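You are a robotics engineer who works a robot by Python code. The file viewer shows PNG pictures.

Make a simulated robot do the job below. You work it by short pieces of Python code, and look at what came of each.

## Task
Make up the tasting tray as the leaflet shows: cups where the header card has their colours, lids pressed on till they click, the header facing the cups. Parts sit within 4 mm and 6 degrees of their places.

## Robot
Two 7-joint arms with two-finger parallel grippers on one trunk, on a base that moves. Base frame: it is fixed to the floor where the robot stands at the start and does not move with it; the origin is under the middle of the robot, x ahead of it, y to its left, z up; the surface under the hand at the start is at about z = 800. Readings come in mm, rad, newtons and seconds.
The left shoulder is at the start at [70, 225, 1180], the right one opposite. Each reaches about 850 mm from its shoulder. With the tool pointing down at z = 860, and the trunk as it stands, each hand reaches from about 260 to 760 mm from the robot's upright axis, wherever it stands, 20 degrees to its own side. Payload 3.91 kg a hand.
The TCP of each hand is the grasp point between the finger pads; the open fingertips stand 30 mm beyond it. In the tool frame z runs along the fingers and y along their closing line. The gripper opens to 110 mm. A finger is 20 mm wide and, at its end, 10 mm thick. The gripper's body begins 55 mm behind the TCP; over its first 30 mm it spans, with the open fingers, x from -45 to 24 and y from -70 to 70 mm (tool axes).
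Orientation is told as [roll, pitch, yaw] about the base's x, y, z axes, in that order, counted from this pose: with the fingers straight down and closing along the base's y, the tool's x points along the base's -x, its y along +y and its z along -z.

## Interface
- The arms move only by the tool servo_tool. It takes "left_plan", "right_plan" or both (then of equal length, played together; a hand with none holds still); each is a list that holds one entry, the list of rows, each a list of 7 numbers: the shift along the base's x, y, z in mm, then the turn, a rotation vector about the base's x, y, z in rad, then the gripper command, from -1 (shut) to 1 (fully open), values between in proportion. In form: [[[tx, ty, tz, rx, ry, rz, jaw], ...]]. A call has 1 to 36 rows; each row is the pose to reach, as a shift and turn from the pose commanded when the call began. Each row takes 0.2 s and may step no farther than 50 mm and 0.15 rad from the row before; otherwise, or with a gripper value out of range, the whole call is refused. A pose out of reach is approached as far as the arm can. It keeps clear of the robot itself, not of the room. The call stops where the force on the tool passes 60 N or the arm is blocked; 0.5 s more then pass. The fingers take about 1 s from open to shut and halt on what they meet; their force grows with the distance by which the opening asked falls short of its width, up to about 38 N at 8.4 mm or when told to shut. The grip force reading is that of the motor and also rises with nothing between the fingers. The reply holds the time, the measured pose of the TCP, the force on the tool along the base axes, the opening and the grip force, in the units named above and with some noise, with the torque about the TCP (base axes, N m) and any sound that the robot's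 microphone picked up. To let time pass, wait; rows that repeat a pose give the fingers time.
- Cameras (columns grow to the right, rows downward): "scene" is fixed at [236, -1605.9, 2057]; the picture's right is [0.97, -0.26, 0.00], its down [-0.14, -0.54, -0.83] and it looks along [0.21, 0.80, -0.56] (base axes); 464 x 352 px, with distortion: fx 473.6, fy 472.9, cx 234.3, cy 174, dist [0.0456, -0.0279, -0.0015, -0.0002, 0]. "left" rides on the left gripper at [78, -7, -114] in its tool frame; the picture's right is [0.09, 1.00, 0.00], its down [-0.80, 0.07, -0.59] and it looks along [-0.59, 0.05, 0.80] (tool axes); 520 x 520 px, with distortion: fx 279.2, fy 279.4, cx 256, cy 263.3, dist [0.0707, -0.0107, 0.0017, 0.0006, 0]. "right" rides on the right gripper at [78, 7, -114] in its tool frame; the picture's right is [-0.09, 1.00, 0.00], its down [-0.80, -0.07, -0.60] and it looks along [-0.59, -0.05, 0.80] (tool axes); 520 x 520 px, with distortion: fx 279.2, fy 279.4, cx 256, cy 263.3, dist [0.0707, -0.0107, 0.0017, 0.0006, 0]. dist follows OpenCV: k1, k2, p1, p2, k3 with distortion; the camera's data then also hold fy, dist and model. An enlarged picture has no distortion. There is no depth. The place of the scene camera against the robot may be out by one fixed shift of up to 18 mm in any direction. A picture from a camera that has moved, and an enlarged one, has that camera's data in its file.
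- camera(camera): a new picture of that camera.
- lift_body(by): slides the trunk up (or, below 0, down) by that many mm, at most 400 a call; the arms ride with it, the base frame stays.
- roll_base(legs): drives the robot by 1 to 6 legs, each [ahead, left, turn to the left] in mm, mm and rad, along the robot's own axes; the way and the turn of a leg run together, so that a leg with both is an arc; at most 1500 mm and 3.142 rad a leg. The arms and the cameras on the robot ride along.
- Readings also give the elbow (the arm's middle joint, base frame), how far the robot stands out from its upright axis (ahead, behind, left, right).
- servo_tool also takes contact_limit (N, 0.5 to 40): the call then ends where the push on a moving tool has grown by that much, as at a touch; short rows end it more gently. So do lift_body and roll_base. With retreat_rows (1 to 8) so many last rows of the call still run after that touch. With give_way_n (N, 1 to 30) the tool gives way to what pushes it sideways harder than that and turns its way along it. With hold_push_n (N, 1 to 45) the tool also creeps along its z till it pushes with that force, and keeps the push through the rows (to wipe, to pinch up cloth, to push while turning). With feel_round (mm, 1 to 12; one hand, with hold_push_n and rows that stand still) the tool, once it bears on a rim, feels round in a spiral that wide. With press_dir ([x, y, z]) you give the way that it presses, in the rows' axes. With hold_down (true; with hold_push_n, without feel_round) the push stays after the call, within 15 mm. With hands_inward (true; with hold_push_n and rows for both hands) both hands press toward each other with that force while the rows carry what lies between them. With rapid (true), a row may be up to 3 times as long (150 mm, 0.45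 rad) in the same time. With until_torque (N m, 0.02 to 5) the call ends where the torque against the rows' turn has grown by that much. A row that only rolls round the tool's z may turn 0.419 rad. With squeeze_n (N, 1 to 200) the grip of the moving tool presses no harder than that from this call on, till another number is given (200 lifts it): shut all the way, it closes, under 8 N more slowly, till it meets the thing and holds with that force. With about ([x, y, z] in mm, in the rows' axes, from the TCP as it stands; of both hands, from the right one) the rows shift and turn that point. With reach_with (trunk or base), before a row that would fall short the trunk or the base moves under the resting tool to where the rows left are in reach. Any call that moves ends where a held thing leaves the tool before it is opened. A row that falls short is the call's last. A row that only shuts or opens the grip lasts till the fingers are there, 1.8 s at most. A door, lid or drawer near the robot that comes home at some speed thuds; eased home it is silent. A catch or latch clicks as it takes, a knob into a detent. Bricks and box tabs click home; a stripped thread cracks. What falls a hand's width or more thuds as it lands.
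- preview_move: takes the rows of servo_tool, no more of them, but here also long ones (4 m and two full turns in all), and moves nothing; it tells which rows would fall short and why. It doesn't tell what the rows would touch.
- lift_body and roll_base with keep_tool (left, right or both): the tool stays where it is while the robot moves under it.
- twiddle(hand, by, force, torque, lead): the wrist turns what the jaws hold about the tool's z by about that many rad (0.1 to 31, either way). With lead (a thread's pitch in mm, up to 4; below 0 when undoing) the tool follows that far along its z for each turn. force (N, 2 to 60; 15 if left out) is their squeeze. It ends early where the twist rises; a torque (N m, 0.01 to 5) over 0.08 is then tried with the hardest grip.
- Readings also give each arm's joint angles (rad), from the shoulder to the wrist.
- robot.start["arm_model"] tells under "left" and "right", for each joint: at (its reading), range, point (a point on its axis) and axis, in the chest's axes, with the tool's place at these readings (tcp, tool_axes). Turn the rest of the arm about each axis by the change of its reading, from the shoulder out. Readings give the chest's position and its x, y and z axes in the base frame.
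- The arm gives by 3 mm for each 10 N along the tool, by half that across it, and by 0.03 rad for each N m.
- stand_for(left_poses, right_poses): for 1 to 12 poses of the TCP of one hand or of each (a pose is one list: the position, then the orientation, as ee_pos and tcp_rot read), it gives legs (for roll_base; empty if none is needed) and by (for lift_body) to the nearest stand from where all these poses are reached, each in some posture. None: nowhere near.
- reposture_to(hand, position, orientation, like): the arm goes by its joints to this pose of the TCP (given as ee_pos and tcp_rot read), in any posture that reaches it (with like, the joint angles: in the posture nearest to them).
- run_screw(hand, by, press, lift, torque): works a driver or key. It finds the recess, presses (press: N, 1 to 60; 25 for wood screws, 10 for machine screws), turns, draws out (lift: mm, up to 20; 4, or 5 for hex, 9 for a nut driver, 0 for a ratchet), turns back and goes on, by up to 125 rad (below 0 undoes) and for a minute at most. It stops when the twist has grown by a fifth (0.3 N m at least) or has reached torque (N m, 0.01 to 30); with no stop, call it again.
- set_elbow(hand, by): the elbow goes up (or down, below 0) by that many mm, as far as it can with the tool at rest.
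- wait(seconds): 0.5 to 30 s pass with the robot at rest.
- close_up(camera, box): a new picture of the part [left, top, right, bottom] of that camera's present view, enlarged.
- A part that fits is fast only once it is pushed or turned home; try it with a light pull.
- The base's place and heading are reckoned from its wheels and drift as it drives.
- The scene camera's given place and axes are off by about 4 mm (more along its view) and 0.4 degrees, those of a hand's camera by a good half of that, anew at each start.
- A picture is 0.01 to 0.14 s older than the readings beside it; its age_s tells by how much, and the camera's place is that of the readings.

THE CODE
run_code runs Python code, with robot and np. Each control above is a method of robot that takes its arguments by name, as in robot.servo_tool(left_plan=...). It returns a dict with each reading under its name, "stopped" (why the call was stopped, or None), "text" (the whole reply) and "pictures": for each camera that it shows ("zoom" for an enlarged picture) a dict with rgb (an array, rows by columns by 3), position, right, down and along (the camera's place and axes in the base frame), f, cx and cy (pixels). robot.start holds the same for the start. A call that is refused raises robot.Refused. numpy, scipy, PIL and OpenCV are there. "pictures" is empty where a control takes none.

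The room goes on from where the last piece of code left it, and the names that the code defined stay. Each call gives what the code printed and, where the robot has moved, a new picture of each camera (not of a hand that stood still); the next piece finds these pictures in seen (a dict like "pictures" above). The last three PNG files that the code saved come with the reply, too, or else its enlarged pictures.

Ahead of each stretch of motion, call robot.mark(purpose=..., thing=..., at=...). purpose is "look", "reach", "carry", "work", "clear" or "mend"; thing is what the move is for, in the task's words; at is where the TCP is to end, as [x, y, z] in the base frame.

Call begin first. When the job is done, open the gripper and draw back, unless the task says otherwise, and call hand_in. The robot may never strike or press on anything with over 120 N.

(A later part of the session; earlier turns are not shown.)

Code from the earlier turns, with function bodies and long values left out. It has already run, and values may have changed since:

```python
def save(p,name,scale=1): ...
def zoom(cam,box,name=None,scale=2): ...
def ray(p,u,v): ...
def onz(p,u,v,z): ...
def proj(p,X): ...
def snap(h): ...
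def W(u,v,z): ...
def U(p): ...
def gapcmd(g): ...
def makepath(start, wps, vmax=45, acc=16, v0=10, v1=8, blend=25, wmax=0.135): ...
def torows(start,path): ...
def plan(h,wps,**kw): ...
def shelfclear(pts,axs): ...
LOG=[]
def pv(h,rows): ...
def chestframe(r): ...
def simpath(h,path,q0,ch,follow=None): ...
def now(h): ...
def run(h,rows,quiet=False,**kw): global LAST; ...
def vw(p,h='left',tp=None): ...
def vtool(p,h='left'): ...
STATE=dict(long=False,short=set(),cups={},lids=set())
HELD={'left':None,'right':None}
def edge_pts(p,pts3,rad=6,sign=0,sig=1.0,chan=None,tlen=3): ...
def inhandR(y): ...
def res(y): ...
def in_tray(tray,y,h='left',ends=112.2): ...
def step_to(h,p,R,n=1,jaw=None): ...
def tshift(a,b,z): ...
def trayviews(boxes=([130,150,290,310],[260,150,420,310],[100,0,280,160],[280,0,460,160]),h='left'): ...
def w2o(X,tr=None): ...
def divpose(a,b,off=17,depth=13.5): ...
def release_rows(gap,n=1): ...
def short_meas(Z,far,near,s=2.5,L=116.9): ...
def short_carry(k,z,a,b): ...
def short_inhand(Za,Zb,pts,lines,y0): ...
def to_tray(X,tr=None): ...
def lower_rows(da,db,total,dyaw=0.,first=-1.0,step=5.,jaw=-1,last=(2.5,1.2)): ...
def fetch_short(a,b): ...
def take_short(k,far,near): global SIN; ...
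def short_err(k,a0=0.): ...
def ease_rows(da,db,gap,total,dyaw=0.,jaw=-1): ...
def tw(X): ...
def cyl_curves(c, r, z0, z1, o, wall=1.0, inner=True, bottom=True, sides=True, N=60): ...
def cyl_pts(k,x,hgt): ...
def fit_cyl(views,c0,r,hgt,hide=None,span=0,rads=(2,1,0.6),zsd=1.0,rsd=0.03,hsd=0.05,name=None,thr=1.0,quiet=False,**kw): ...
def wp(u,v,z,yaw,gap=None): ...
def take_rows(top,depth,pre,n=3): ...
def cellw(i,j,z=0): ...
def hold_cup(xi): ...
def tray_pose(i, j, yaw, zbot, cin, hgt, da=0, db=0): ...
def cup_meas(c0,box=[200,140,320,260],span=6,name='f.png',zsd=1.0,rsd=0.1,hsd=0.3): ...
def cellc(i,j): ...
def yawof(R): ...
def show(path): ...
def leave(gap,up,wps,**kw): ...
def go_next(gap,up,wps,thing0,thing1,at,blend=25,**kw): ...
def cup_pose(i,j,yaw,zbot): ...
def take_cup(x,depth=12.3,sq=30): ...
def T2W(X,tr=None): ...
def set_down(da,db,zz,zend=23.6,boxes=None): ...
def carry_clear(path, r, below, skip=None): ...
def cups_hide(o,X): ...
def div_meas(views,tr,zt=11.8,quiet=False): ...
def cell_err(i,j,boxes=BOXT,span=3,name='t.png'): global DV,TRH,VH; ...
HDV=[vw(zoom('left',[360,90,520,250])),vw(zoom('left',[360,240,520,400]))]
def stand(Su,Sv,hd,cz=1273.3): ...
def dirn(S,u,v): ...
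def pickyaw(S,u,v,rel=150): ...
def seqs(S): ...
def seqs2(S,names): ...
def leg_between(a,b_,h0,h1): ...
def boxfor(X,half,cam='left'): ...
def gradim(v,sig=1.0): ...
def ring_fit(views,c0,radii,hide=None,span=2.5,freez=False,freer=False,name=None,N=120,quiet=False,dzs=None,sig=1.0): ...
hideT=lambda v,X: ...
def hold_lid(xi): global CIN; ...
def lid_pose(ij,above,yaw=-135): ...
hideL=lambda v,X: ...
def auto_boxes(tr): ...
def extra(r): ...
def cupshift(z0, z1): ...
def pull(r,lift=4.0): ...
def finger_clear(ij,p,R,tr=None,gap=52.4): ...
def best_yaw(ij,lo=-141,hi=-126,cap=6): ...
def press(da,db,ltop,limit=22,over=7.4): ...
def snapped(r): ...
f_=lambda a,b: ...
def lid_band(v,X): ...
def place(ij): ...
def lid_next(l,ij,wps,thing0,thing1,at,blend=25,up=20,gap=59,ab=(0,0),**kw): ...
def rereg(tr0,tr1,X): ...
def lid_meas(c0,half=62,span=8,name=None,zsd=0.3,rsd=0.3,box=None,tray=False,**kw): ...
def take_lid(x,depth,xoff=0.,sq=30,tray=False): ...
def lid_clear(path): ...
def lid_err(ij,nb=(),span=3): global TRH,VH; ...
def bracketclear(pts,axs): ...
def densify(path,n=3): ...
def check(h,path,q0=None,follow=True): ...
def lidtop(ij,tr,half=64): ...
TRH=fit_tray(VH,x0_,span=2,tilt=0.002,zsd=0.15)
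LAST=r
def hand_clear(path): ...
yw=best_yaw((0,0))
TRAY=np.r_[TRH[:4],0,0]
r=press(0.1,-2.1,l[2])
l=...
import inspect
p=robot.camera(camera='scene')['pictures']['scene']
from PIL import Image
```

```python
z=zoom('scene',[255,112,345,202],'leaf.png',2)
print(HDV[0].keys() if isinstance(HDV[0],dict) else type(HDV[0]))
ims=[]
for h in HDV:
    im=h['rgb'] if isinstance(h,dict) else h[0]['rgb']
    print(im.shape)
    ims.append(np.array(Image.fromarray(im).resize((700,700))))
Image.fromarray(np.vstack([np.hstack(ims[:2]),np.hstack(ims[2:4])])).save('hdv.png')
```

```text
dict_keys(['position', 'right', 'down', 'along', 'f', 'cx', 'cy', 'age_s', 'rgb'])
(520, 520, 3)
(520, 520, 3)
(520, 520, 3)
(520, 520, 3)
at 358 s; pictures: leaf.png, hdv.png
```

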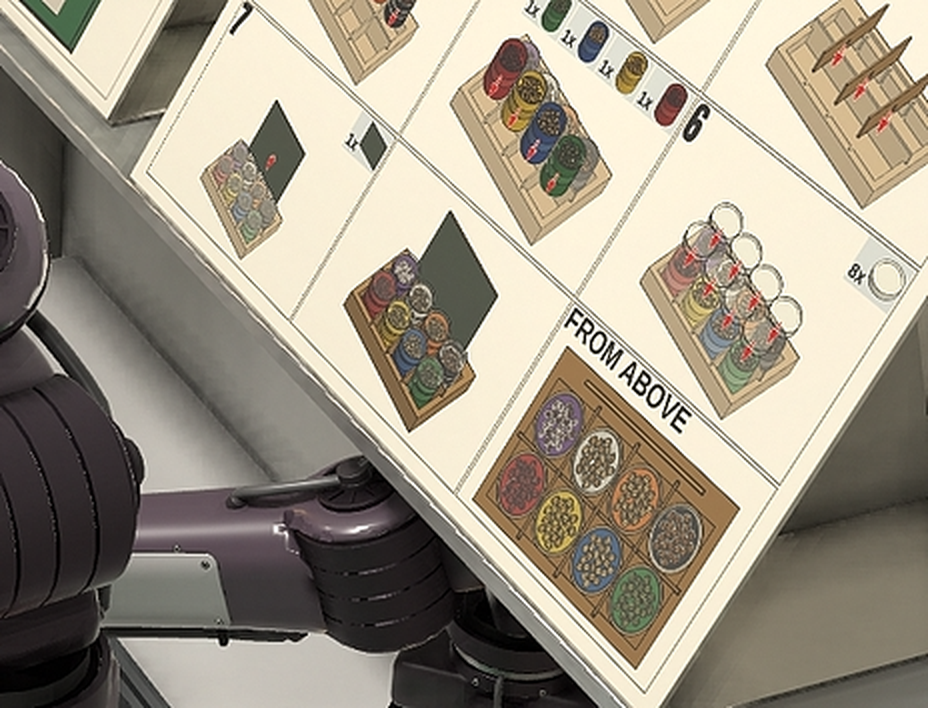

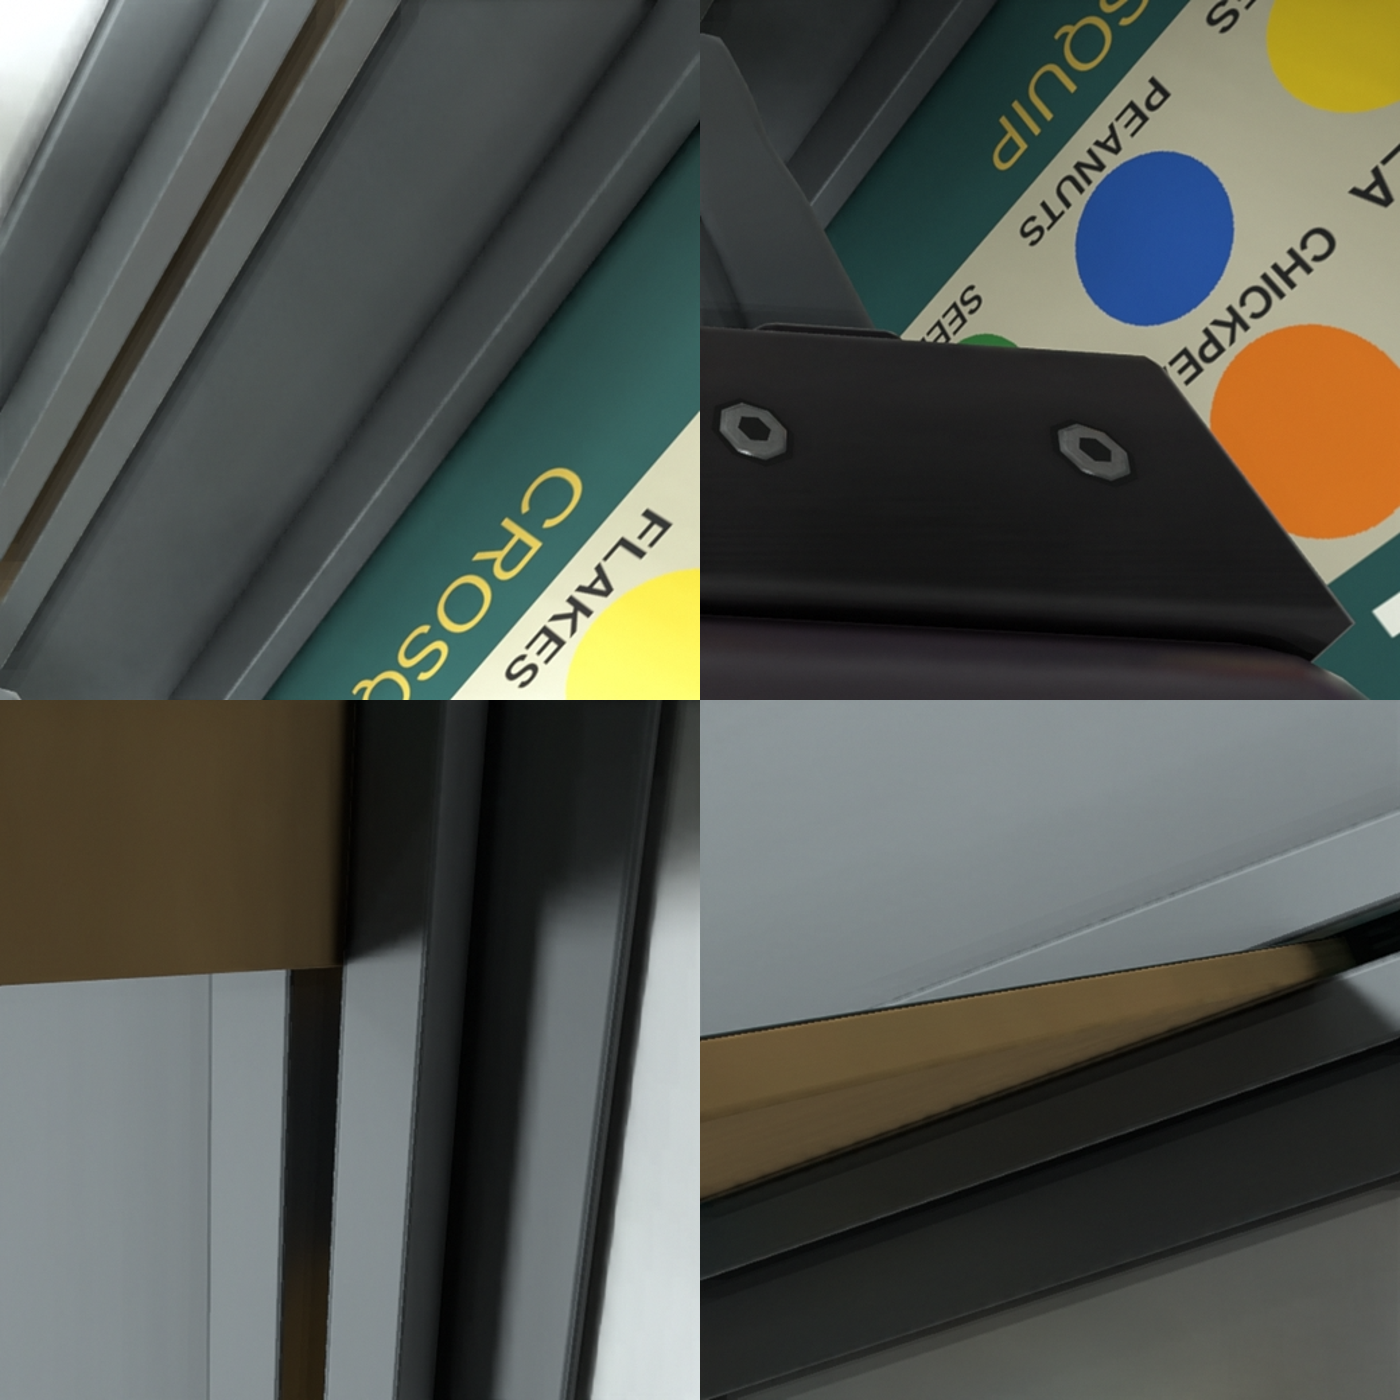

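```python
WPS=[wp(748,-335,896,-118),wp(750,-275,872,-108,45),wp(735,-170,872,-96,30),wp(725,-40,886,-90,28),wp(725,45,889,-90,28)]
t,R=now('left');d=np.array(tshift(-1,-0.7,-(l[2]-28.7)))
st=(t+d,R,gapcmd(59));ww=[];last=st
for w in [(st[0]+[0,0,20],R,gapcmd(59))]+WPS:
    w=tuple(w)+(None,)*(3-len(w));last=tuple(b_ if a_ is None else a_ for a_,b_ in zip(w,last));ww.append(last)
path=makepath(st,ww,blend=25,v0=11);check('left',path);hand_clear(path);show(path);pv('left',torows((t,R),path))
# fingertip clearance over lids and long divider
for p_,R_,j_ in densify(path):
    g=(j_+1)*55/2
    tips=[to_tray(p_+R_@np.array([x_,s*(g+y_),30]),TRAY) for s in(-1,1) for x_ in(-10,10) for y_ in(0,10)]
    tips=np.array(tips)
    if tips[:,1].min()<135: print(np.round(U(p_)),'tips b min %.0f z %.0f'%(tips[:,1].min(),tips[:,2].min()))
```

```text
sim ok True J6 -1.96 -1.89 shelf 29 bracket 34 at row 5.5 end q [-0.23  0.02  1.1   1.98  0.59 -1.96 -2.47]
header 34 back wall 24 side wall 216
(809 -379 891|-134|59) (797 -370 899|-131|59) (769 -350 898|-124|59) (750 -323 891|-116|56) (749 -282 876|-109|47) (745 -238 872|-104|40) (738 -193 872|-99|33) (733 -149 874|-95|30) (730 -104 879|-93|29) (727 -60 884|-91|28) (725 -15 887|-90|28) (725 19 888|-90|28) (725 37 889|-90|28) (725 45 889|-90|28)
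14 rows: every row is in reach
[ 810. -379.  886.] tips b min 47 z 28
[ 810. -379.  889.] tips b min 47 z 30
[ 809. -379.  891.] tips b min 47 z 33
[ 805. -376.  894.] tips b min 50 z 35
[ 801. -373.  896.] tips b min 54 z 38
[ 797. -370.  899.] tips b min 57 z 40
[ 788. -364.  898.] tips b min 65 z 40
[ 779. -357.  898.] tips b min 72 z 39
[ 769. -350.  898.] tips b min 80 z 39
[ 763. -341.  895.] tips b min 91 z 37
[ 756. -332.  893.] tips b min 102 z 34
[ 750. -323.  891.] tips b min 112 z 32
[ 750. -309.  886.] tips b min 129 z 27
at 358 s; pictures: scene
```

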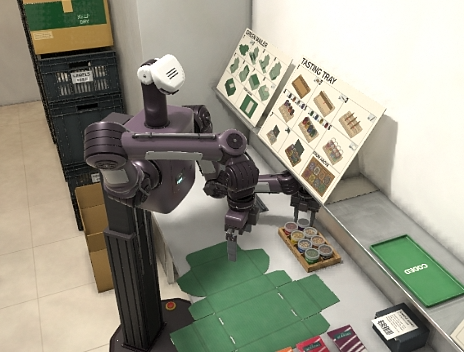

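```python
r=lid_next(l,(0,0),WPS,'lid for the purple cup','header card',W(726,117,886),ab=(-1.0,-0.7))
print(extra(r), STATE)
pA=vw(snap('left'));save(pA,'a.png',2)
```

```text
sim ok True J6 -1.96 -1.89 shelf 29 bracket 34 at row 5.5 end q [-0.23  0.02  1.1   1.98  0.59 -1.96 -2.47]
14 rows: every row is in reach
released 58.9 [0.2, -0.6, -0.8] []
left t=362.7 uvz=[725.09  44.9  889.24] rpy=[  0.04  -0.   -89.98] F=[0.0, 0.1, 0.3] M=[0.01, 0.02, 0.02] gap=27.8 grip=0.0
   q=[-0.237, 0.023, 1.087, 1.984, 0.63, -1.955, -2.508] elbow=[417. -89. 982.] chestz=1274.6 shelf=38 stopped=None
   !! ["left joints allow a turn about the tool's z of: [1.222, -1.571]"]
[] {'long': True, 'short': {0, 1, -1}, 'cups': {(0, 0): 'purple', (0, 1): 'white', (0, 2): 'orange', (0, 3): 'black', (1, 0): 'red', (1, 1): 'yellow', (1, 3): 'green', (1, 2): 'blue'}, 'lids': {(0, 1), (1, 2), (0, 0), (1, 1), (0, 3), (0, 2), (1, 0), (1, 3)}}
at 363 s; pictures: scene, left, a.png
```

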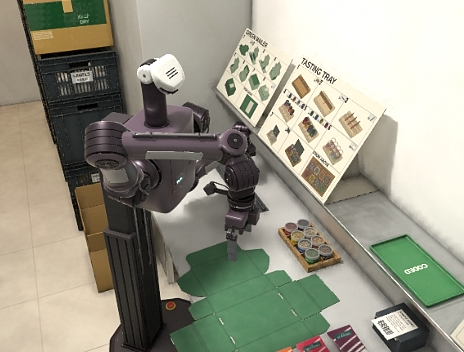

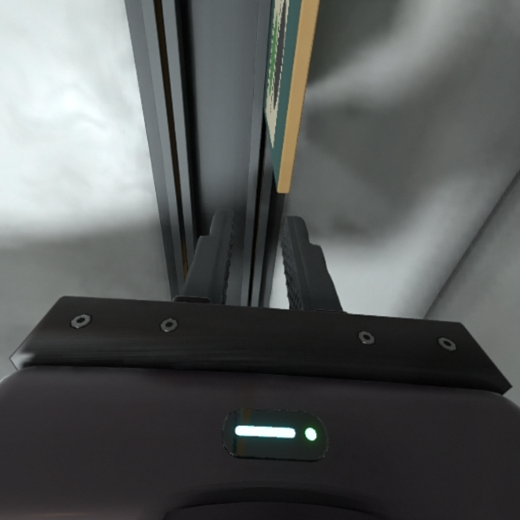

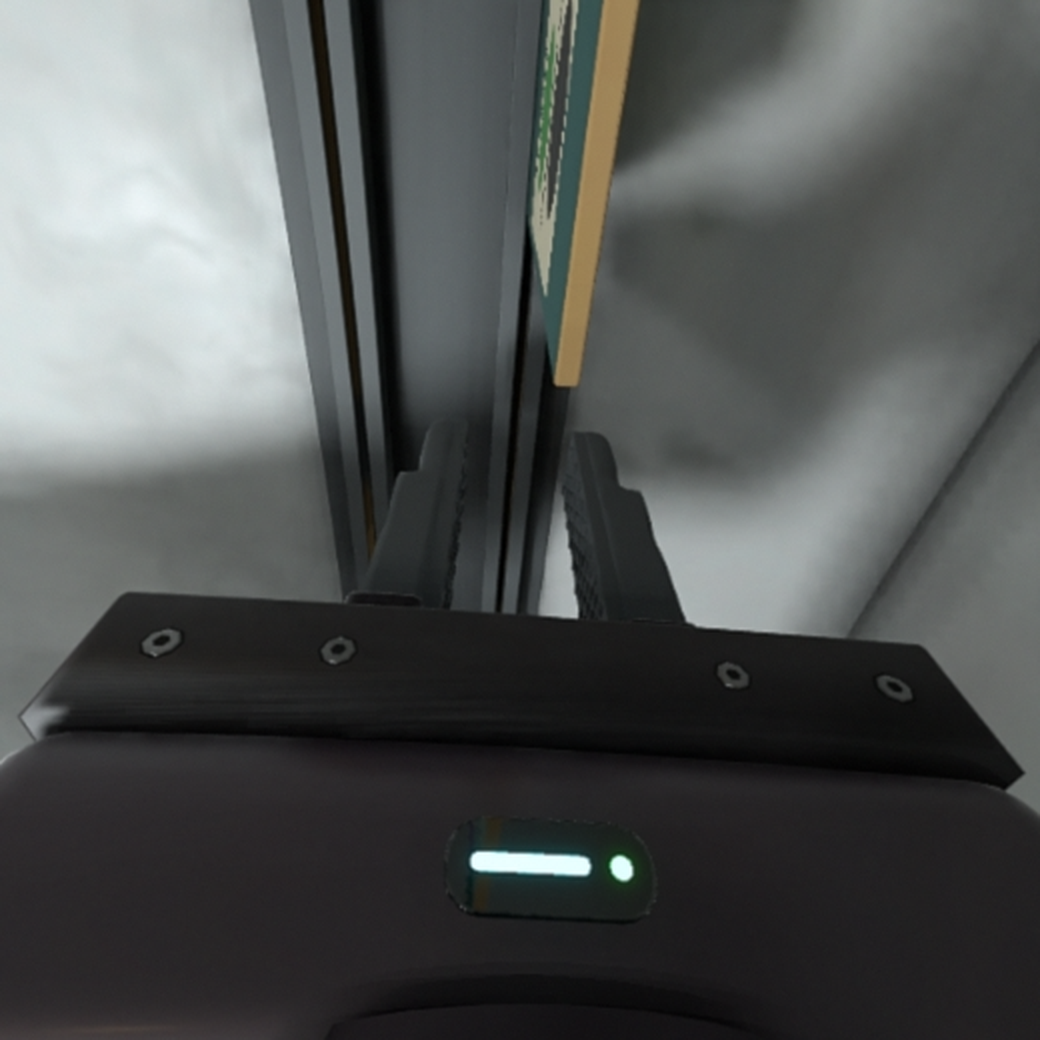

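```python
zA=vw(zoom('left',[230,100,330,200],'z1.png',2))
zB=vw(zoom('left',[240,0,340,100],'z2.png',2))
print(zA['rgb'].shape, U(zA['position']))
```

```text
(520, 520, 3) [ 716.43  124.41 1001.  ]
at 363 s; pictures: z1.png, z2.png
```

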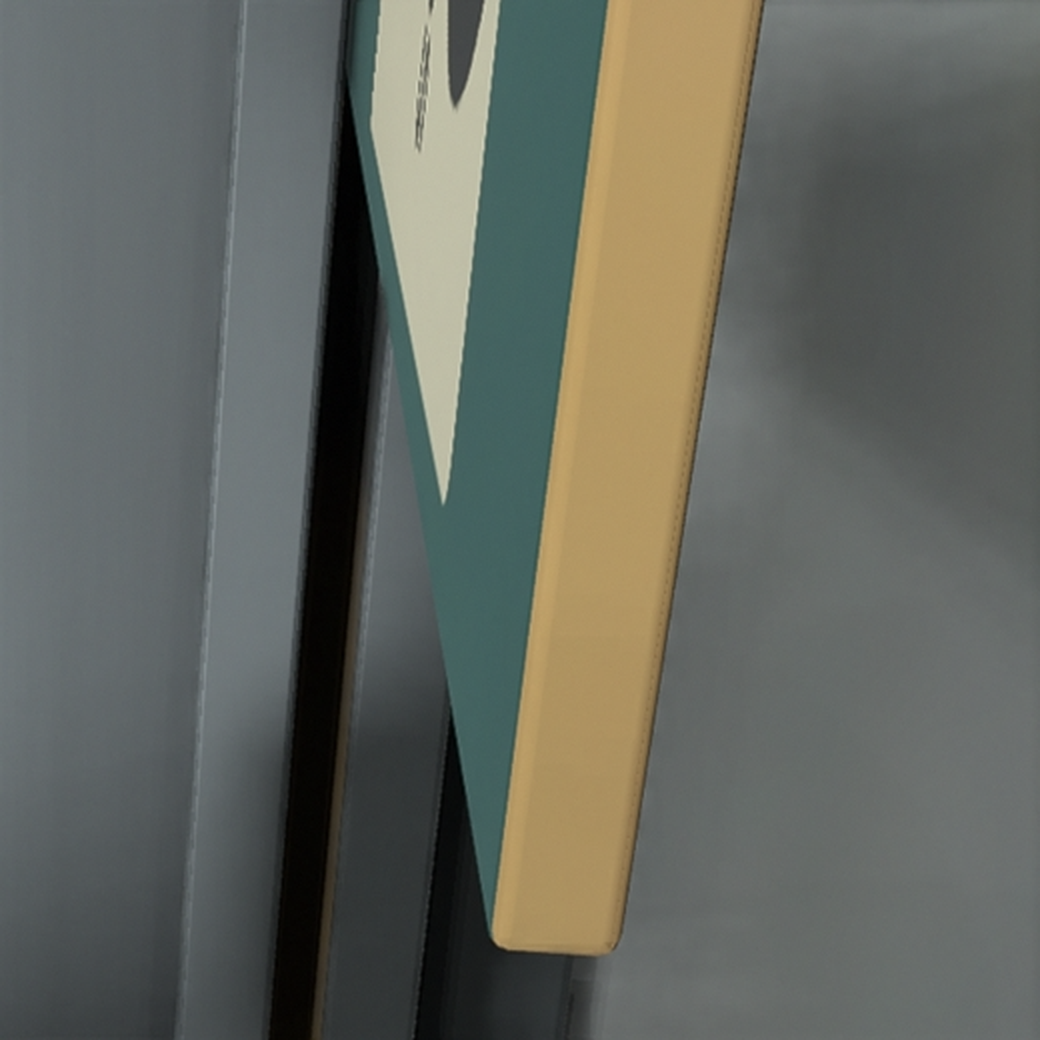

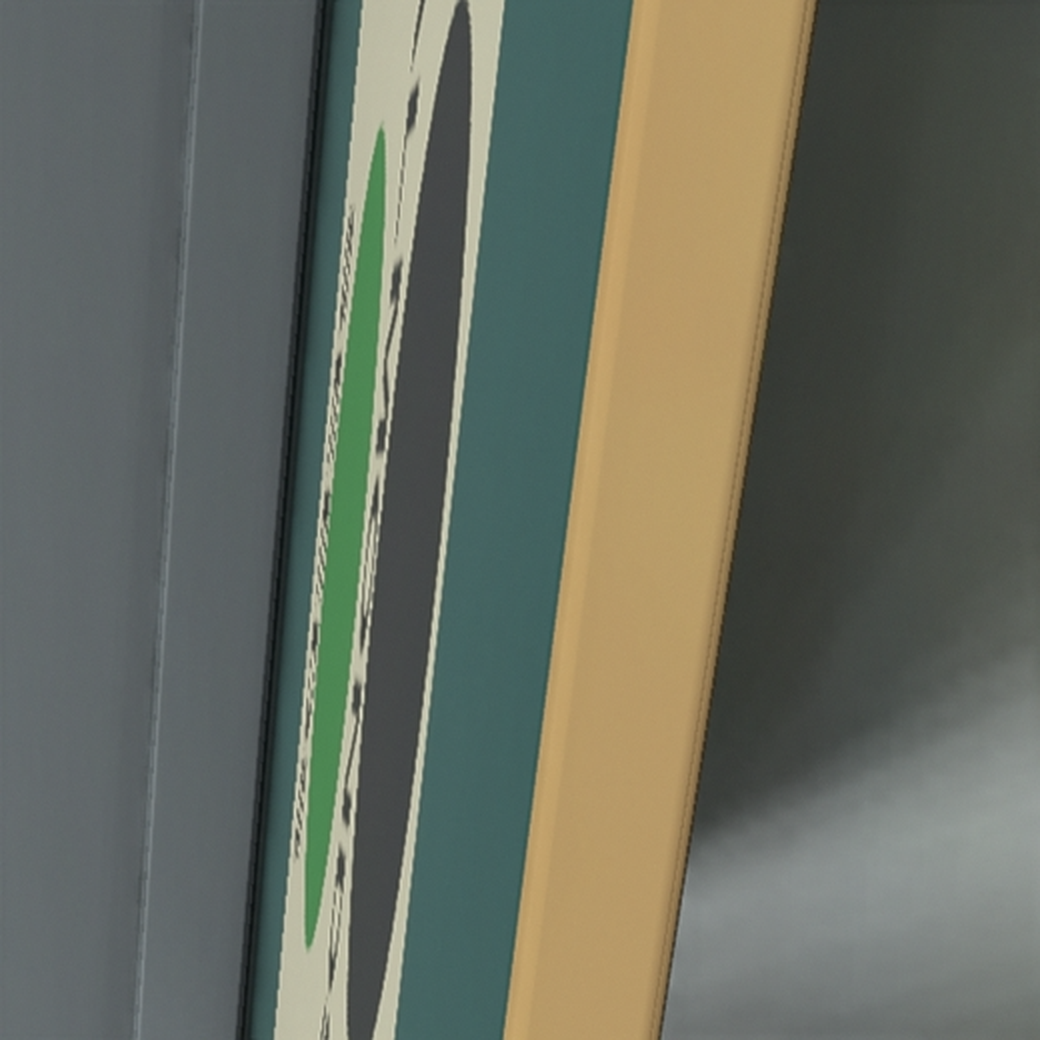

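```python
def PA(c,r_,z,v=None): return U(onz(v or zA,c/2-0.25,r_/2-0.25,z))
print('entry',PA(345,70,817),PA(345,70,812),'rail',PA(343,0,817),PA(270,1040,817),PA(388,290,817),PA(322,1040,817),PA(243,0,817),PA(175,1040,817))
for zt in(930,934,937,940):
    print(zt,PA(492,950,zt),PA(620,955,zt),PA(608,0,zt),PA(765,0,zt),PA(634,0,zt,zB),PA(818,0,zt,zB))
# cream panel corners: the line between them is vertical
for zz in (835,840,845): print(zz,PA(371,128,zz))
for zz in (900,905,910,915): print(zz,PA(444,505,zz))
```

```text
entry [722.62 100.41 817.  ] [722.79  99.76 812.  ] rail [722.14 103.77 817.  ] [723.82  42.67 817.  ] [726.31  89.48 817.  ] [727.3  43.  817. ] [716.68 103.26 817.  ] [717.45  42.07 817.  ]
930 [724.68  95.84 930.  ] [727.94  96.01 930.  ] [724.22 116.97 930.  ] [727.53 117.28 930.  ] [723.96 132.14 930.  ] [727.22 132.45 930.  ]
934 [724.21  97.45 934.  ] [727.3   97.61 934.  ] [723.78 117.39 934.  ] [726.9  117.68 934.  ] [723.54 131.71 934.  ] [726.61 132.   934.  ]
937 [723.87  98.65 937.  ] [726.81  98.81 937.  ] [723.45 117.7  937.  ] [726.43 117.98 937.  ] [723.22 131.38 937.  ] [726.16 131.66 937.  ]
940 [723.52  99.86 940.  ] [726.32 100.01 940.  ] [723.12 118.02 940.  ] [725.96 118.28 940.  ] [722.9  131.06 940.  ] [725.7  131.32 940.  ]
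835 [723.6 100.3 835. ]
840 [723.39 101.03 840.  ]
845 [723.17 101.76 845.  ]
900 [724.46  98.91 900.  ]
905 [724.06 100.18 905.  ]
910 [723.66 101.44 910.  ]
915 [723.27 102.7  915.  ]
at 363 s; pictures: none, as the robot has not moved
```

```python
def linefit(v,c0,r0,c1,r1,z,rad=5):
    a=onz(v,c0/2,r0/2,z);b=onz(v,c1/2,r1/2,z);P3=a+(b-a)*np.linspace(0.03,0.97,30)[:,None]
    e=edge_pts(v,P3,rad=rad);e=e[e[:,2]>0.5]
    return np.array([U(onz(v,x,y,z)) for x,y,_ in e])
zt=937.5
fr=np.r_[linefit(zA,495,920,608,0,zt),linefit(zB,502,1040,634,0,zt)];bk=np.r_[linefit(zA,625,920,765,0,zt),linefit(zB,664,1040,818,0,zt)]
for q in(fr,bk):
    k=np.polyfit(q[:,1]-117,q[:,0],1);print('u at v117 %.2f  yaw %.2f rms %.3f'%(k[1],-np.degrees(k[0]),np.std(q[:,0]-np.polyval(k,q[:,1]-117))))
q=np.r_[linefit(zA,243,0,175,1040,817,6),linefit(zB,200,0,138,1040,817,6)];k=np.polyfit(q[:,1]-117,q[:,0],1);print('rail',k[1],-np.degrees(k[0]))
print('max TCP z under shelf so far',max(U(x[1][0])[2] for x in LOG if x[0]=='left' and U(x[1][0])[0]>740))
print(LAST['text'][:900])
```

```text
u at v117 723.41  yaw 1.03 rms 0.001
u at v117 726.30  yaw 0.99 rms 0.035
rail 716.4365793136764 0.8522149285400775
max TCP z under shelf so far 909.7
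time: 362.7
left_ee_pos: [711.4, 144.7, 888.5]
left_tcp_rot: [0.005, 0.002, -1.435]
left_force: [0.0, 0.1, 0.3]
left_moment: [0.01, 0.02, 0.02]
left_finger_gap: 27.8
left_grip_force: 0.0
left_joint angles: [-0.237, 0.023, 1.087, 1.984, 0.63, -1.955, -2.508]
left_elbow: [422.5, -28.9, 981.0]
right_ee_pos: [477.2, -702.5, 1238.4]
right_tcp_rot: [-0.001, 0.001, -0.593]
right_force: [-0.2, 0.0, 0.9]
right_moment: [0.01, 0.0, 0.0]
right_finger_gap: 110.0
right_grip_force: 0.0
right_joint angles: [-0.223, 2.531, 0.496, 1.904, -1.257, 0.892, 2.419]
right_elbow: [179.3, -632.9, 1515.7]
left joints allow a turn about the tool's z of: [1.222, -1.571]
trunk travel left (down, up): [-770.0, 170.0]
robot x, y, heading: [274.4, -233.7, -0.595]
stands out: [482.0, 265.0, 633.0, 468.0]
chest position: [278.8, -233.9, 1274.6]
chest axes: [[0.8294, -0.5586, -0.0021], [0.5586, 0.8294, -0.0004], [0.0019, -0
at 363 s; pictures: none, as the robot has not moved
```

```python
rows,path=plan('left',[wp(724.5,85,889,-89.0,20),wp(724.4,117.5,888.3,-89.0,12)],vmax=24,acc=9,v0=8,v1=5)
show(path);check('left',path)
robot.mark(purpose='reach',thing='header card',at=[float(x) for x in W(724.4,117.5,888.3)])
r=run('left',rows);print(extra(r))
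zC=vw(zoom('left',[200,130,340,270],'z1.png',2))
```

```text
(725 53 889|-90|26) (725 69 889|-89|23) (725 92 889|-89|18) (724 107 889|-89|15) (724 113 888|-89|13) (724 118 888|-89|12)
sim ok True J6 -1.96 -1.95 shelf 38 bracket 197 at row 0.5 end q [-0.18  0.13  1.27  1.82  0.6  -1.95 -2.65]
left t=364.8 uvz=[724.6  117.3  888.54] rpy=[  0.03  -0.08 -89.  ] F=[0.6, -0.1, -0.5] M=[0.0, 0.01, 0.0] gap=11.7 grip=0.1
   q=[-0.141, 0.103, 1.318, 1.829, 0.489, -1.934, -2.601] elbow=[452. -85. 982.] chestz=1274.8 shelf=38 stopped=None
   !! ["left joints allow a turn about the tool's z of: [1.222, -1.745]"]
[]
at 365 s; pictures: scene, left, z1.png
```

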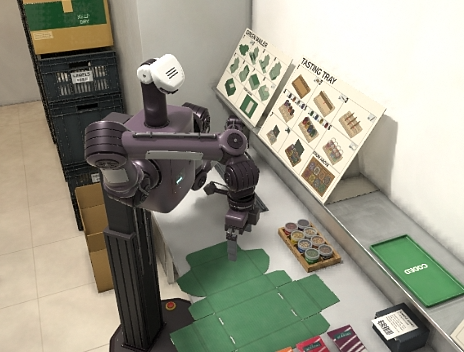

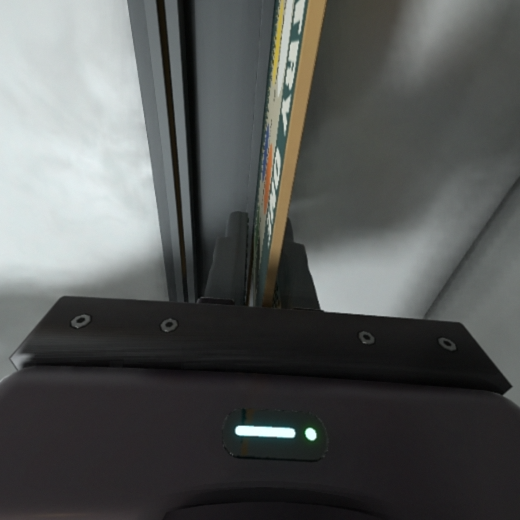

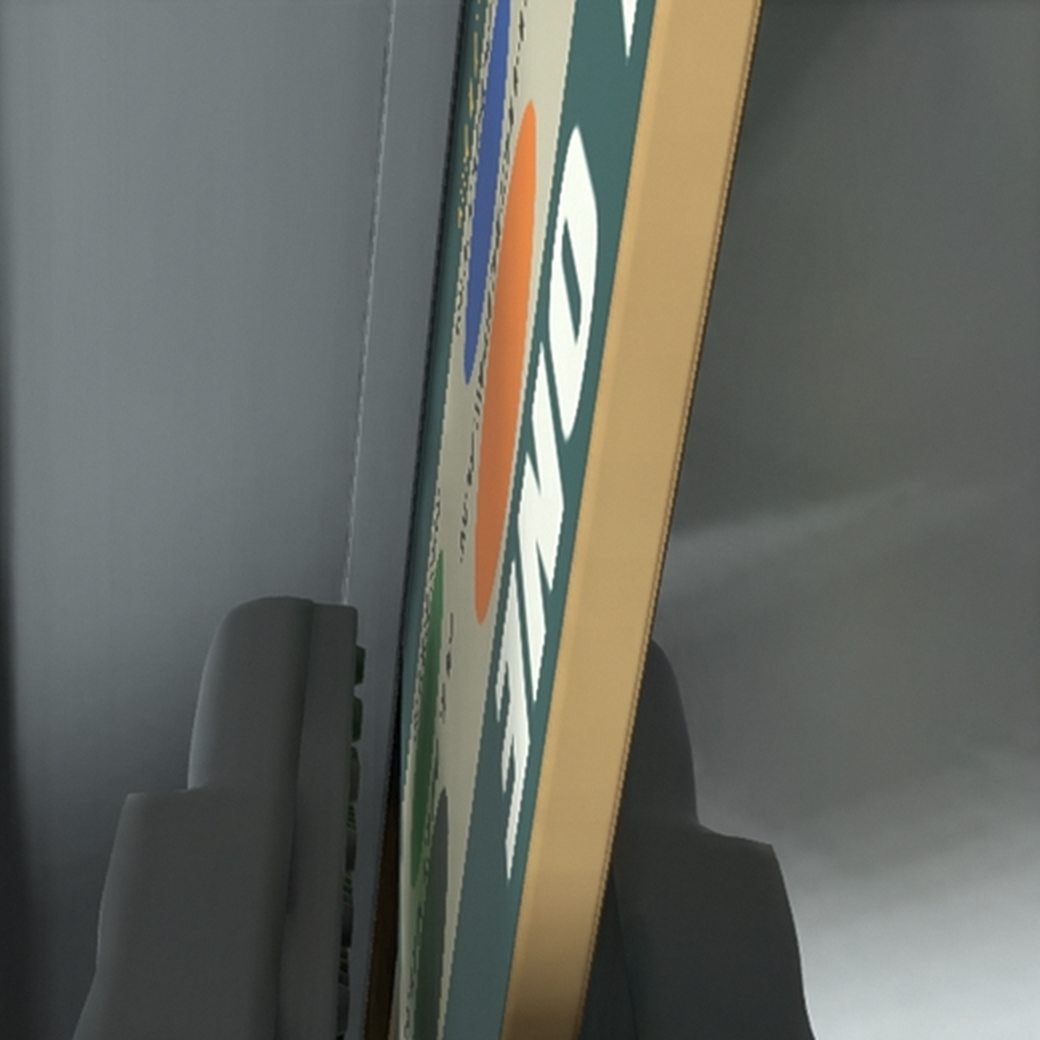

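```python
fr=linefit(zC,505,1030,655,0,zt);bk=linefit(zC,665,560,764,0,zt)
t,R=now('left')
for q in(fr,bk):
    T_=np.array([R.T@(W(*x)-t) for x in q]);k=np.polyfit(T_[:,0],T_[:,1],1);print('y at x0 %.2f slope %.2f'%(k[1],np.degrees(k[0])))
def tri(obs):
    A=np.zeros((3,3));b=np.zeros(3)
    for v,c,r_ in obs:
        o,d=ray(v,c/2-.25,r_/2-.25);d=d/np.linalg.norm(d);M=np.eye(3)-np.outer(d,d);A+=M;b+=M@o
    return np.linalg.solve(A,b)
print('grey left tip',U(tri([(zB,463,0),(zC,442,787)])),'green left tip',U(tri([(zB,381,127),(zC,440,549)])),'green right tip',U(tri([(zB,308,948),(zC,414,890)])))
print('entry',U(tri([(zA,345,70),(zC,399,655)])),U(onz(zC,399/2,655/2,817)))
HC0=[vtool(robot.close_up(camera='left',box=b_)['pictures']['zoom']) for b_ in([240,0,340,100],[230,90,330,190],[210,190,310,290])]
Image.fromarray(np.hstack([h['rgb'] for h in HC0])).save('z1.png')
```

```text
y at x0 -0.97 slope 0.05
y at x0 1.88 slope 0.08
grey left tip [722.86 135.27 897.5 ] green left tip [722.79 135.14 865.32] green right tip [723.26 111.16 872.29]
entry [722.98 100.06 814.22] [723.18 101.46 817.  ]
at 365 s; pictures: z1.png
```

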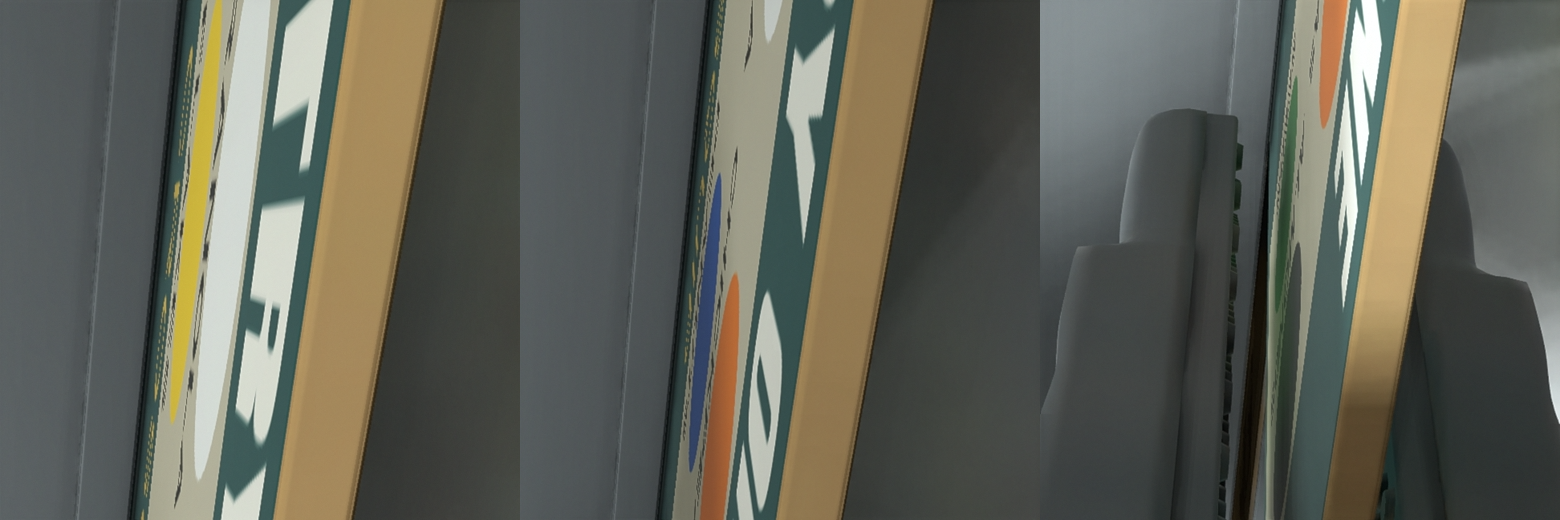

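```python
r=run('left',[[0,0,0,0,0,0,gapcmd(6)],[0,0,0,0,0,0,-1]],squeeze_n=200);print(extra(r))
def hc(): return [vtool(robot.close_up(camera='left',box=b_)['pictures']['zoom']) for b_ in([240,0,340,100],[230,90,330,190],[210,190,310,290])]
HC1=hc();Image.fromarray(np.hstack([h['rgb'] for h in HC1])).save('z1.png')
GR=now('left')
WP2=[wp(724.6,117.3,908,-89),wp(715,60,908,-89),wp(690,-60,908,-89.5),wp(678,-250,908,-89.5),wp(690,-318,910,-89.5),wp(740,-322,913,-89.5),wp(849,-322,914,-89.5)]
rows,path=plan('left',WP2,vmax=42,acc=12,v0=6,v1=6,blend=16);show(path);check('left',path);pv('left',rows)
```

```text
left t=366.0 uvz=[724.68 117.03 888.52] rpy=[  0.04   0.01 -89.04] F=[0.0, -0.4, -0.9] M=[0.01, 0.02, -0.03] gap=2.2 grip=38.0
   q=[-0.147, 0.099, 1.311, 1.836, 0.489, -1.929, -2.594] elbow=[450. -85. 982.] chestz=1274.8 shelf=39 stopped=None
   !! ["left joints allow a turn about the tool's z of: [1.222, -1.745]"]
   mean force [-0.29, -0.14, 0.23]
[]
(725 117 894|-89|0) (723 110 905|-89|0) (719 84 908|-89|0) (711 42 908|-89|0) (703 1 908|-89|0) (694 -39 908|-89|0) (689 -81 908|-90|0) (686 -122 908|-90|0) (683 -164 908|-90|0) (681 -206 908|-90|0) (679 -248 908|-90|0) (685 -289 909|-90|0) (702 -319 911|-90|0) (744 -322 913|-90|0) (785 -322 913|-90|0) (817 -322 914|-90|0) (836 -322 914|-90|0) (843 -322 914|-90|0) (849 -322 914|-90|0)
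sim ok False J6 -1.99 -1.93 shelf 14 bracket 27 at row 11.5 end q [ 0.26  0.08  0.32  1.67 -0.02 -1.95 -1.14]
19 rows: every row is in reach
at 366 s; pictures: scene, left, z1.png
```

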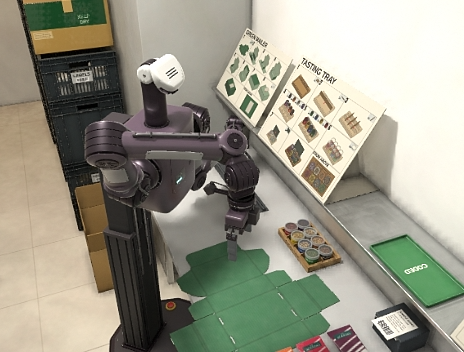

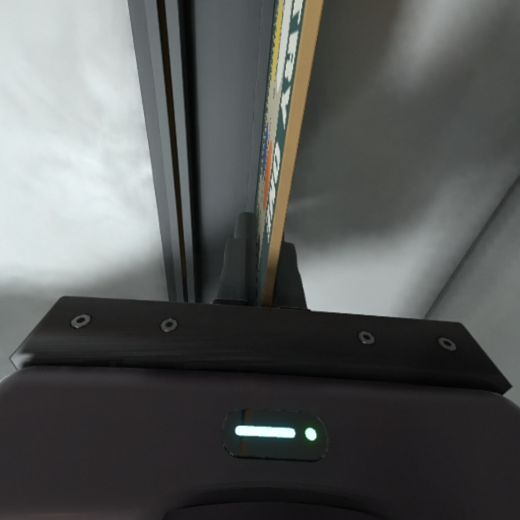

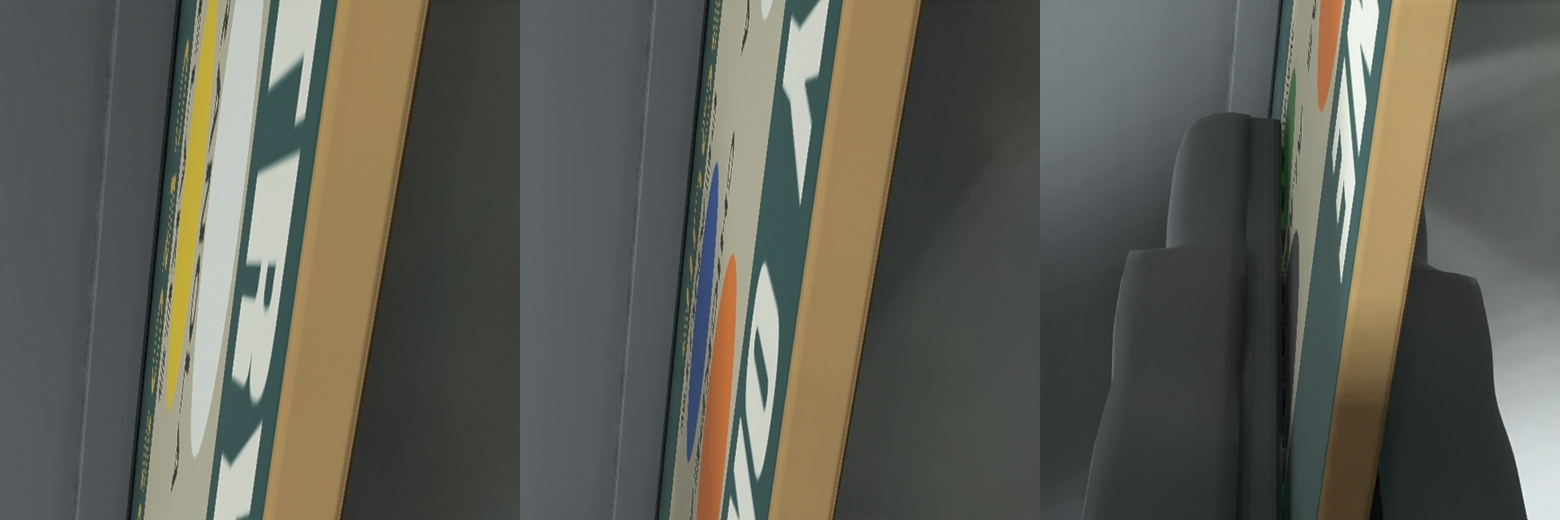

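```python
from scipy.optimize import least_squares
FE=[(0,(173,424),(170,411),866),(0,(199,480),(195,459),897),(1,(283,243),(280,205),929),(1,(248,291),(245,261),921),(1,(199,172),(196,162),866),(1,(173,473),(170,463),866),(1,(216,273),(213,255),897),(2,(285,127),(281,112),897),(2,(259,241),(255,230),897),(2,(256,76),(254,67),866),(2,(304,309),(301,285),929)]
def zt_(v,c,r_,z):
    o,d=ray(v,c,r_);return o+d*(z-o[2])/d[2]
P0=np.array([zt_(HC0[i],*a,888.54-z) for i,a,b,z in FE]);print(P0.round(2))
def mv(x,P):
    c,s=np.cos(x[2]),np.sin(x[2]);Q=P.copy();Q[:,0]=c*P[:,0]-s*P[:,2]+x[0];Q[:,2]=s*P[:,0]+c*P[:,2]+x[1];Q[:,1]+=x[3]+x[4]*P[:,2]+x[5]*P[:,0];return Q
def res(x):
    Q=mv(x,P0);return np.concatenate([proj(HC1[f[0]],Q[k:k+1])[0]-f[2] for k,f in enumerate(FE)])
s=least_squares(res,np.zeros(6));print(s.x[:2],np.degrees(s.x[2]),s.x[3],np.degrees(s.x[4:]),np.round(s.fun,1))
J=s.jac;print('sd',np.sqrt(np.diag(np.linalg.inv(J.T@J)))*1.0*np.array([1,1,57.3,1,57.3,57.3]))
```

```text
[[ 69.11  -0.89  22.54]
 [ 68.79  -0.73  -8.46]
 [ 64.35  -0.5  -40.46]
 [ 60.18  -1.04 -32.46]
 [ 55.81  -1.22  22.54]
 [ 29.93  -0.6   22.54]
 [ 55.27  -1.05  -8.46]
 [ 28.26  -0.35  -8.46]
 [ 17.76  -1.33  -8.46]
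 [ 18.16  -1.38  22.54]
 [ 32.51  -0.47 -40.46]]
[0.95 0.04] 0.6232101349008954 -0.4012082457935363 [-0.    0.09] [-0.2  1.   0.7 -0.8 -0.2  1.1 -0.2 -0.4 -0.  -1.  -0.1  1.  -0.2 -1.2  0.8  0.6  0.7 -1.6 -1.1  1.2 -0.3  0.2]
sd [0.04 0.12 0.04 0.06 0.05 0.07]
at 366 s; pictures: none, as the robot has not moved
```

```python
WP3=WP2+[wp(850,-523,914,-89.5)]
rows,path=plan('left',WP3,vmax=42,acc=12,v0=6,v1=6,blend=16)
o=simpath('left',densify(path,2),LAST['left_joint angles'],chestframe(LAST));dp=densify(path,2)
for k,p_ in list(zip(o,dp))[::2]: print(np.round(U(p_[0])),k[1],np.round(k[0],2),'shelf %.0f br %.0f'%(shelfclear(k[2],k[3]),bracketclear(k[2],k[3])),'elb',np.round(U(k[2][3])))
print([j['range'] for j in robot.start['arm_model']['left']['joints']] if 'joints' in robot.start['arm_model']['left'] else robot.start['arm_model']['left'].keys())
pv('left',rows)
```

```text
[725. 117. 892.] True [-0.15  0.11  1.31  1.84  0.49 -1.94 -2.59] shelf 36 br 248 elb [450. -82. 981.]
[724. 114. 900.] True [-0.16  0.11  1.3   1.86  0.49 -1.97 -2.57] shelf 27 br 246 elb [448. -79. 982.]
[721.  97. 907.] True [-0.16  0.08  1.28  1.92  0.43 -1.99 -2.5 ] shelf 21 br 236 elb [441. -88. 980.]
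[715.  63. 908.] True [-0.14 -0.01  1.25  2.02  0.33 -1.99 -2.37] shelf 19 br 213 elb [ 427. -110.  977.]
[707.  22. 908.] True [-0.18 -0.09  1.15  2.12  0.32 -1.98 -2.27] shelf 19 br 184 elb [ 403. -123.  978.]
[699. -19. 908.] True [-0.24 -0.16  1.03  2.21  0.32 -1.97 -2.15] shelf 19 br 160 elb [ 379. -129.  982.]
[691. -60. 908.] True [-0.3  -0.2   0.9   2.28  0.3  -1.95 -2.01] shelf 19 br 132 elb [ 358. -129.  987.]
[ 687. -102.  908.] True [-0.36 -0.2   0.74  2.32  0.27 -1.94 -1.85] shelf 20 br 96 elb [ 346. -121.  991.]
[ 685. -143.  908.] True [-0.4  -0.17  0.59  2.34  0.25 -1.93 -1.67] shelf 23 br 57 elb [ 343. -109.  994.]
[ 682. -185.  908.] True [-0.41 -0.11  0.44  2.34  0.22 -1.93 -1.48] shelf 22 br 33 elb [350. -96. 993.]
[ 680. -227.  908.] True [-0.39 -0.05  0.3   2.32  0.2  -1.94 -1.31] shelf 21 br 33 elb [366. -88. 990.]
[ 682. -268.  909.] True [-0.32  0.01  0.18  2.27  0.18 -1.95 -1.16] shelf 19 br 27 elb [392. -89. 984.]
[ 694. -304.  910.] True [-0.22  0.05  0.1   2.18  0.17 -1.98 -1.08] shelf 17 br 44 elb [ 421. -103.  978.]
[ 723. -320.  912.] True [-0.1   0.02  0.14  2.08  0.08 -1.99 -1.04] shelf 16 br 51 elb [ 442. -133.  974.]
[ 764. -322.  913.] True [ 0.03  0.01  0.23  1.96 -0.   -1.99 -1.06] shelf 14 br 46 elb [ 468. -160.  975.]
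[ 806. -322.  914.] True [ 0.14  0.04  0.28  1.83 -0.01 -1.97 -1.11] shelf 14 br 37 elb [ 501. -175.  981.]
[ 838. -332.  914.] True [ 0.24  0.07  0.29  1.7  -0.01 -1.95 -1.12] shelf 14 br 38 elb [ 528. -187.  989.]
[ 849. -363.  914.] True [ 0.32  0.08  0.23  1.6  -0.   -1.93 -1.07] shelf 13 br 62 elb [ 545. -200.  997.]
[ 849. -405.  914.] True [ 0.39  0.07  0.15  1.51  0.02 -1.9  -1.01] shelf 13 br 85 elb [ 557. -217. 1006.]
[ 850. -446.  914.] True [ 0.47  0.05  0.07  1.4   0.03 -1.87 -0.95] shelf 13 br 100 elb [ 569. -237. 1017.]
[ 850. -480.  914.] True [ 0.55  0.03  0.02  1.29  0.05 -1.84 -0.91] shelf 13 br 109 elb [ 578. -255. 1029.]
[ 850. -503.  914.] True [ 0.6   0.01 -0.01  1.21  0.05 -1.81 -0.88] shelf 13 br 113 elb [ 584. -268. 1039.]
[ 850. -514.  914.] True [ 0.63  0.   -0.02  1.16  0.06 -1.79 -0.87] shelf 13 br 115 elb [ 587. -275. 1044.]
[ 850. -520.  914.] True [ 0.64 -0.   -0.03  1.14  0.06 -1.79 -0.87] shelf 12 br 115 elb [ 588. -279. 1047.]
dict_keys(['at', 'range', 'point', 'axis', 'slides', 'tcp', 'tool_axes'])
24 rows: every row is in reach
at 366 s; pictures: scene
```

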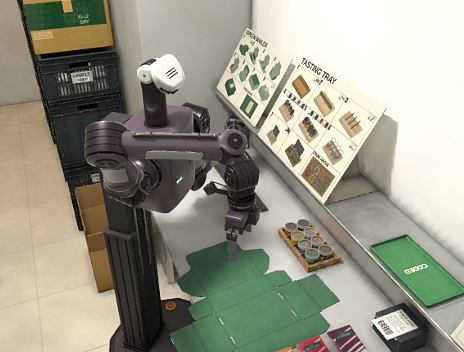

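```python
z=zoom('scene',[235,170,345,275],'z1.png',2)
```

```text
at 366 s; pictures: z1.png
```

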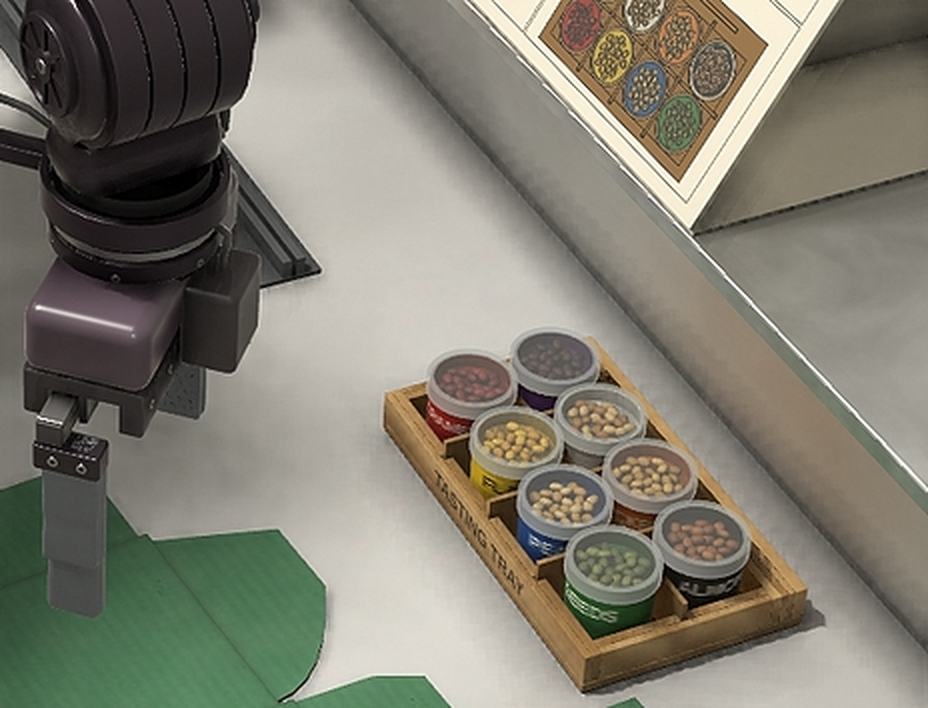

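```python
WP2=[wp(724.8,115,908,-89.04),wp(725.2,85,908,-89.04),wp(712,20,908,-89.2),wp(690,-80,908,-89.5),wp(678,-250,907,-89.5),wp(692,-312,907,-89.5),wp(745,-315,907,-89.5),wp(815,-315,909,-89.5),wp(847.5,-316,914,-89.5)]
rows,path=plan('left',WP2,vmax=42,acc=10,v0=5,v1=6,blend=14);show(path);check('left',path);hand_clear(path[8:])
HELD['left']=('box',np.array([-18,-2.5,-50]),np.array([144,2.5,86]))
if pv('left',rows):
    robot.mark(purpose='carry',thing='header card',at=[float(x) for x in T2W(np.array([65.6,-63.2,62]),TRAY)])
    r=run('left',rows);print(extra(r))
    HC2=hc();Image.fromarray(np.hstack([h['rgb'] for h in HC2])).save('z1.png')
    zS=zoom('scene',[262,170,342,250],'z2.png',2)
```

```text
(725 117 893|-89|0) (725 111 904|-89|0) (725 90 908|-89|0) (719 55 908|-89|0) (711 14 908|-89|0) (702 -27 908|-89|0) (693 -68 908|-89|0) (688 -109 908|-90|0) (685 -151 908|-90|0) (682 -193 907|-90|0) (679 -235 907|-90|0) (684 -276 907|-90|0) (698 -310 907|-90|0) (739 -315 907|-90|0) (779 -315 908|-90|0) (810 -315 909|-90|0) (831 -315 911|-90|0) (842 -316 913|-90|0) (848 -316 914|-90|0)
sim ok True J6 -1.99 -1.93 shelf 14 bracket 27 at row 11.5 end q [ 0.23  0.12  0.27  1.69  0.14 -1.95 -1.25]
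header 52 back wall 9 side wall 233
19 rows: every row is in reach
left t=370.4 uvz=[ 847.56 -316.    912.75] rpy=[ -0.    -0.01 -89.54] F=[-0.1, 0.3, -0.3] M=[-0.03, 0.03, 0.04] gap=2.4 grip=37.9
   q=[0.211, 0.164, 0.208, 1.705, 0.307, -1.96, -1.358] elbow=[ 544. -164.  989.] chestz=1274.0 shelf=15 stopped=None
   !! ["left joints allow a turn about the tool's z of: [2.269, -0.524]"]
[]
at 370 s; pictures: scene, left, z1.png, z2.png
```

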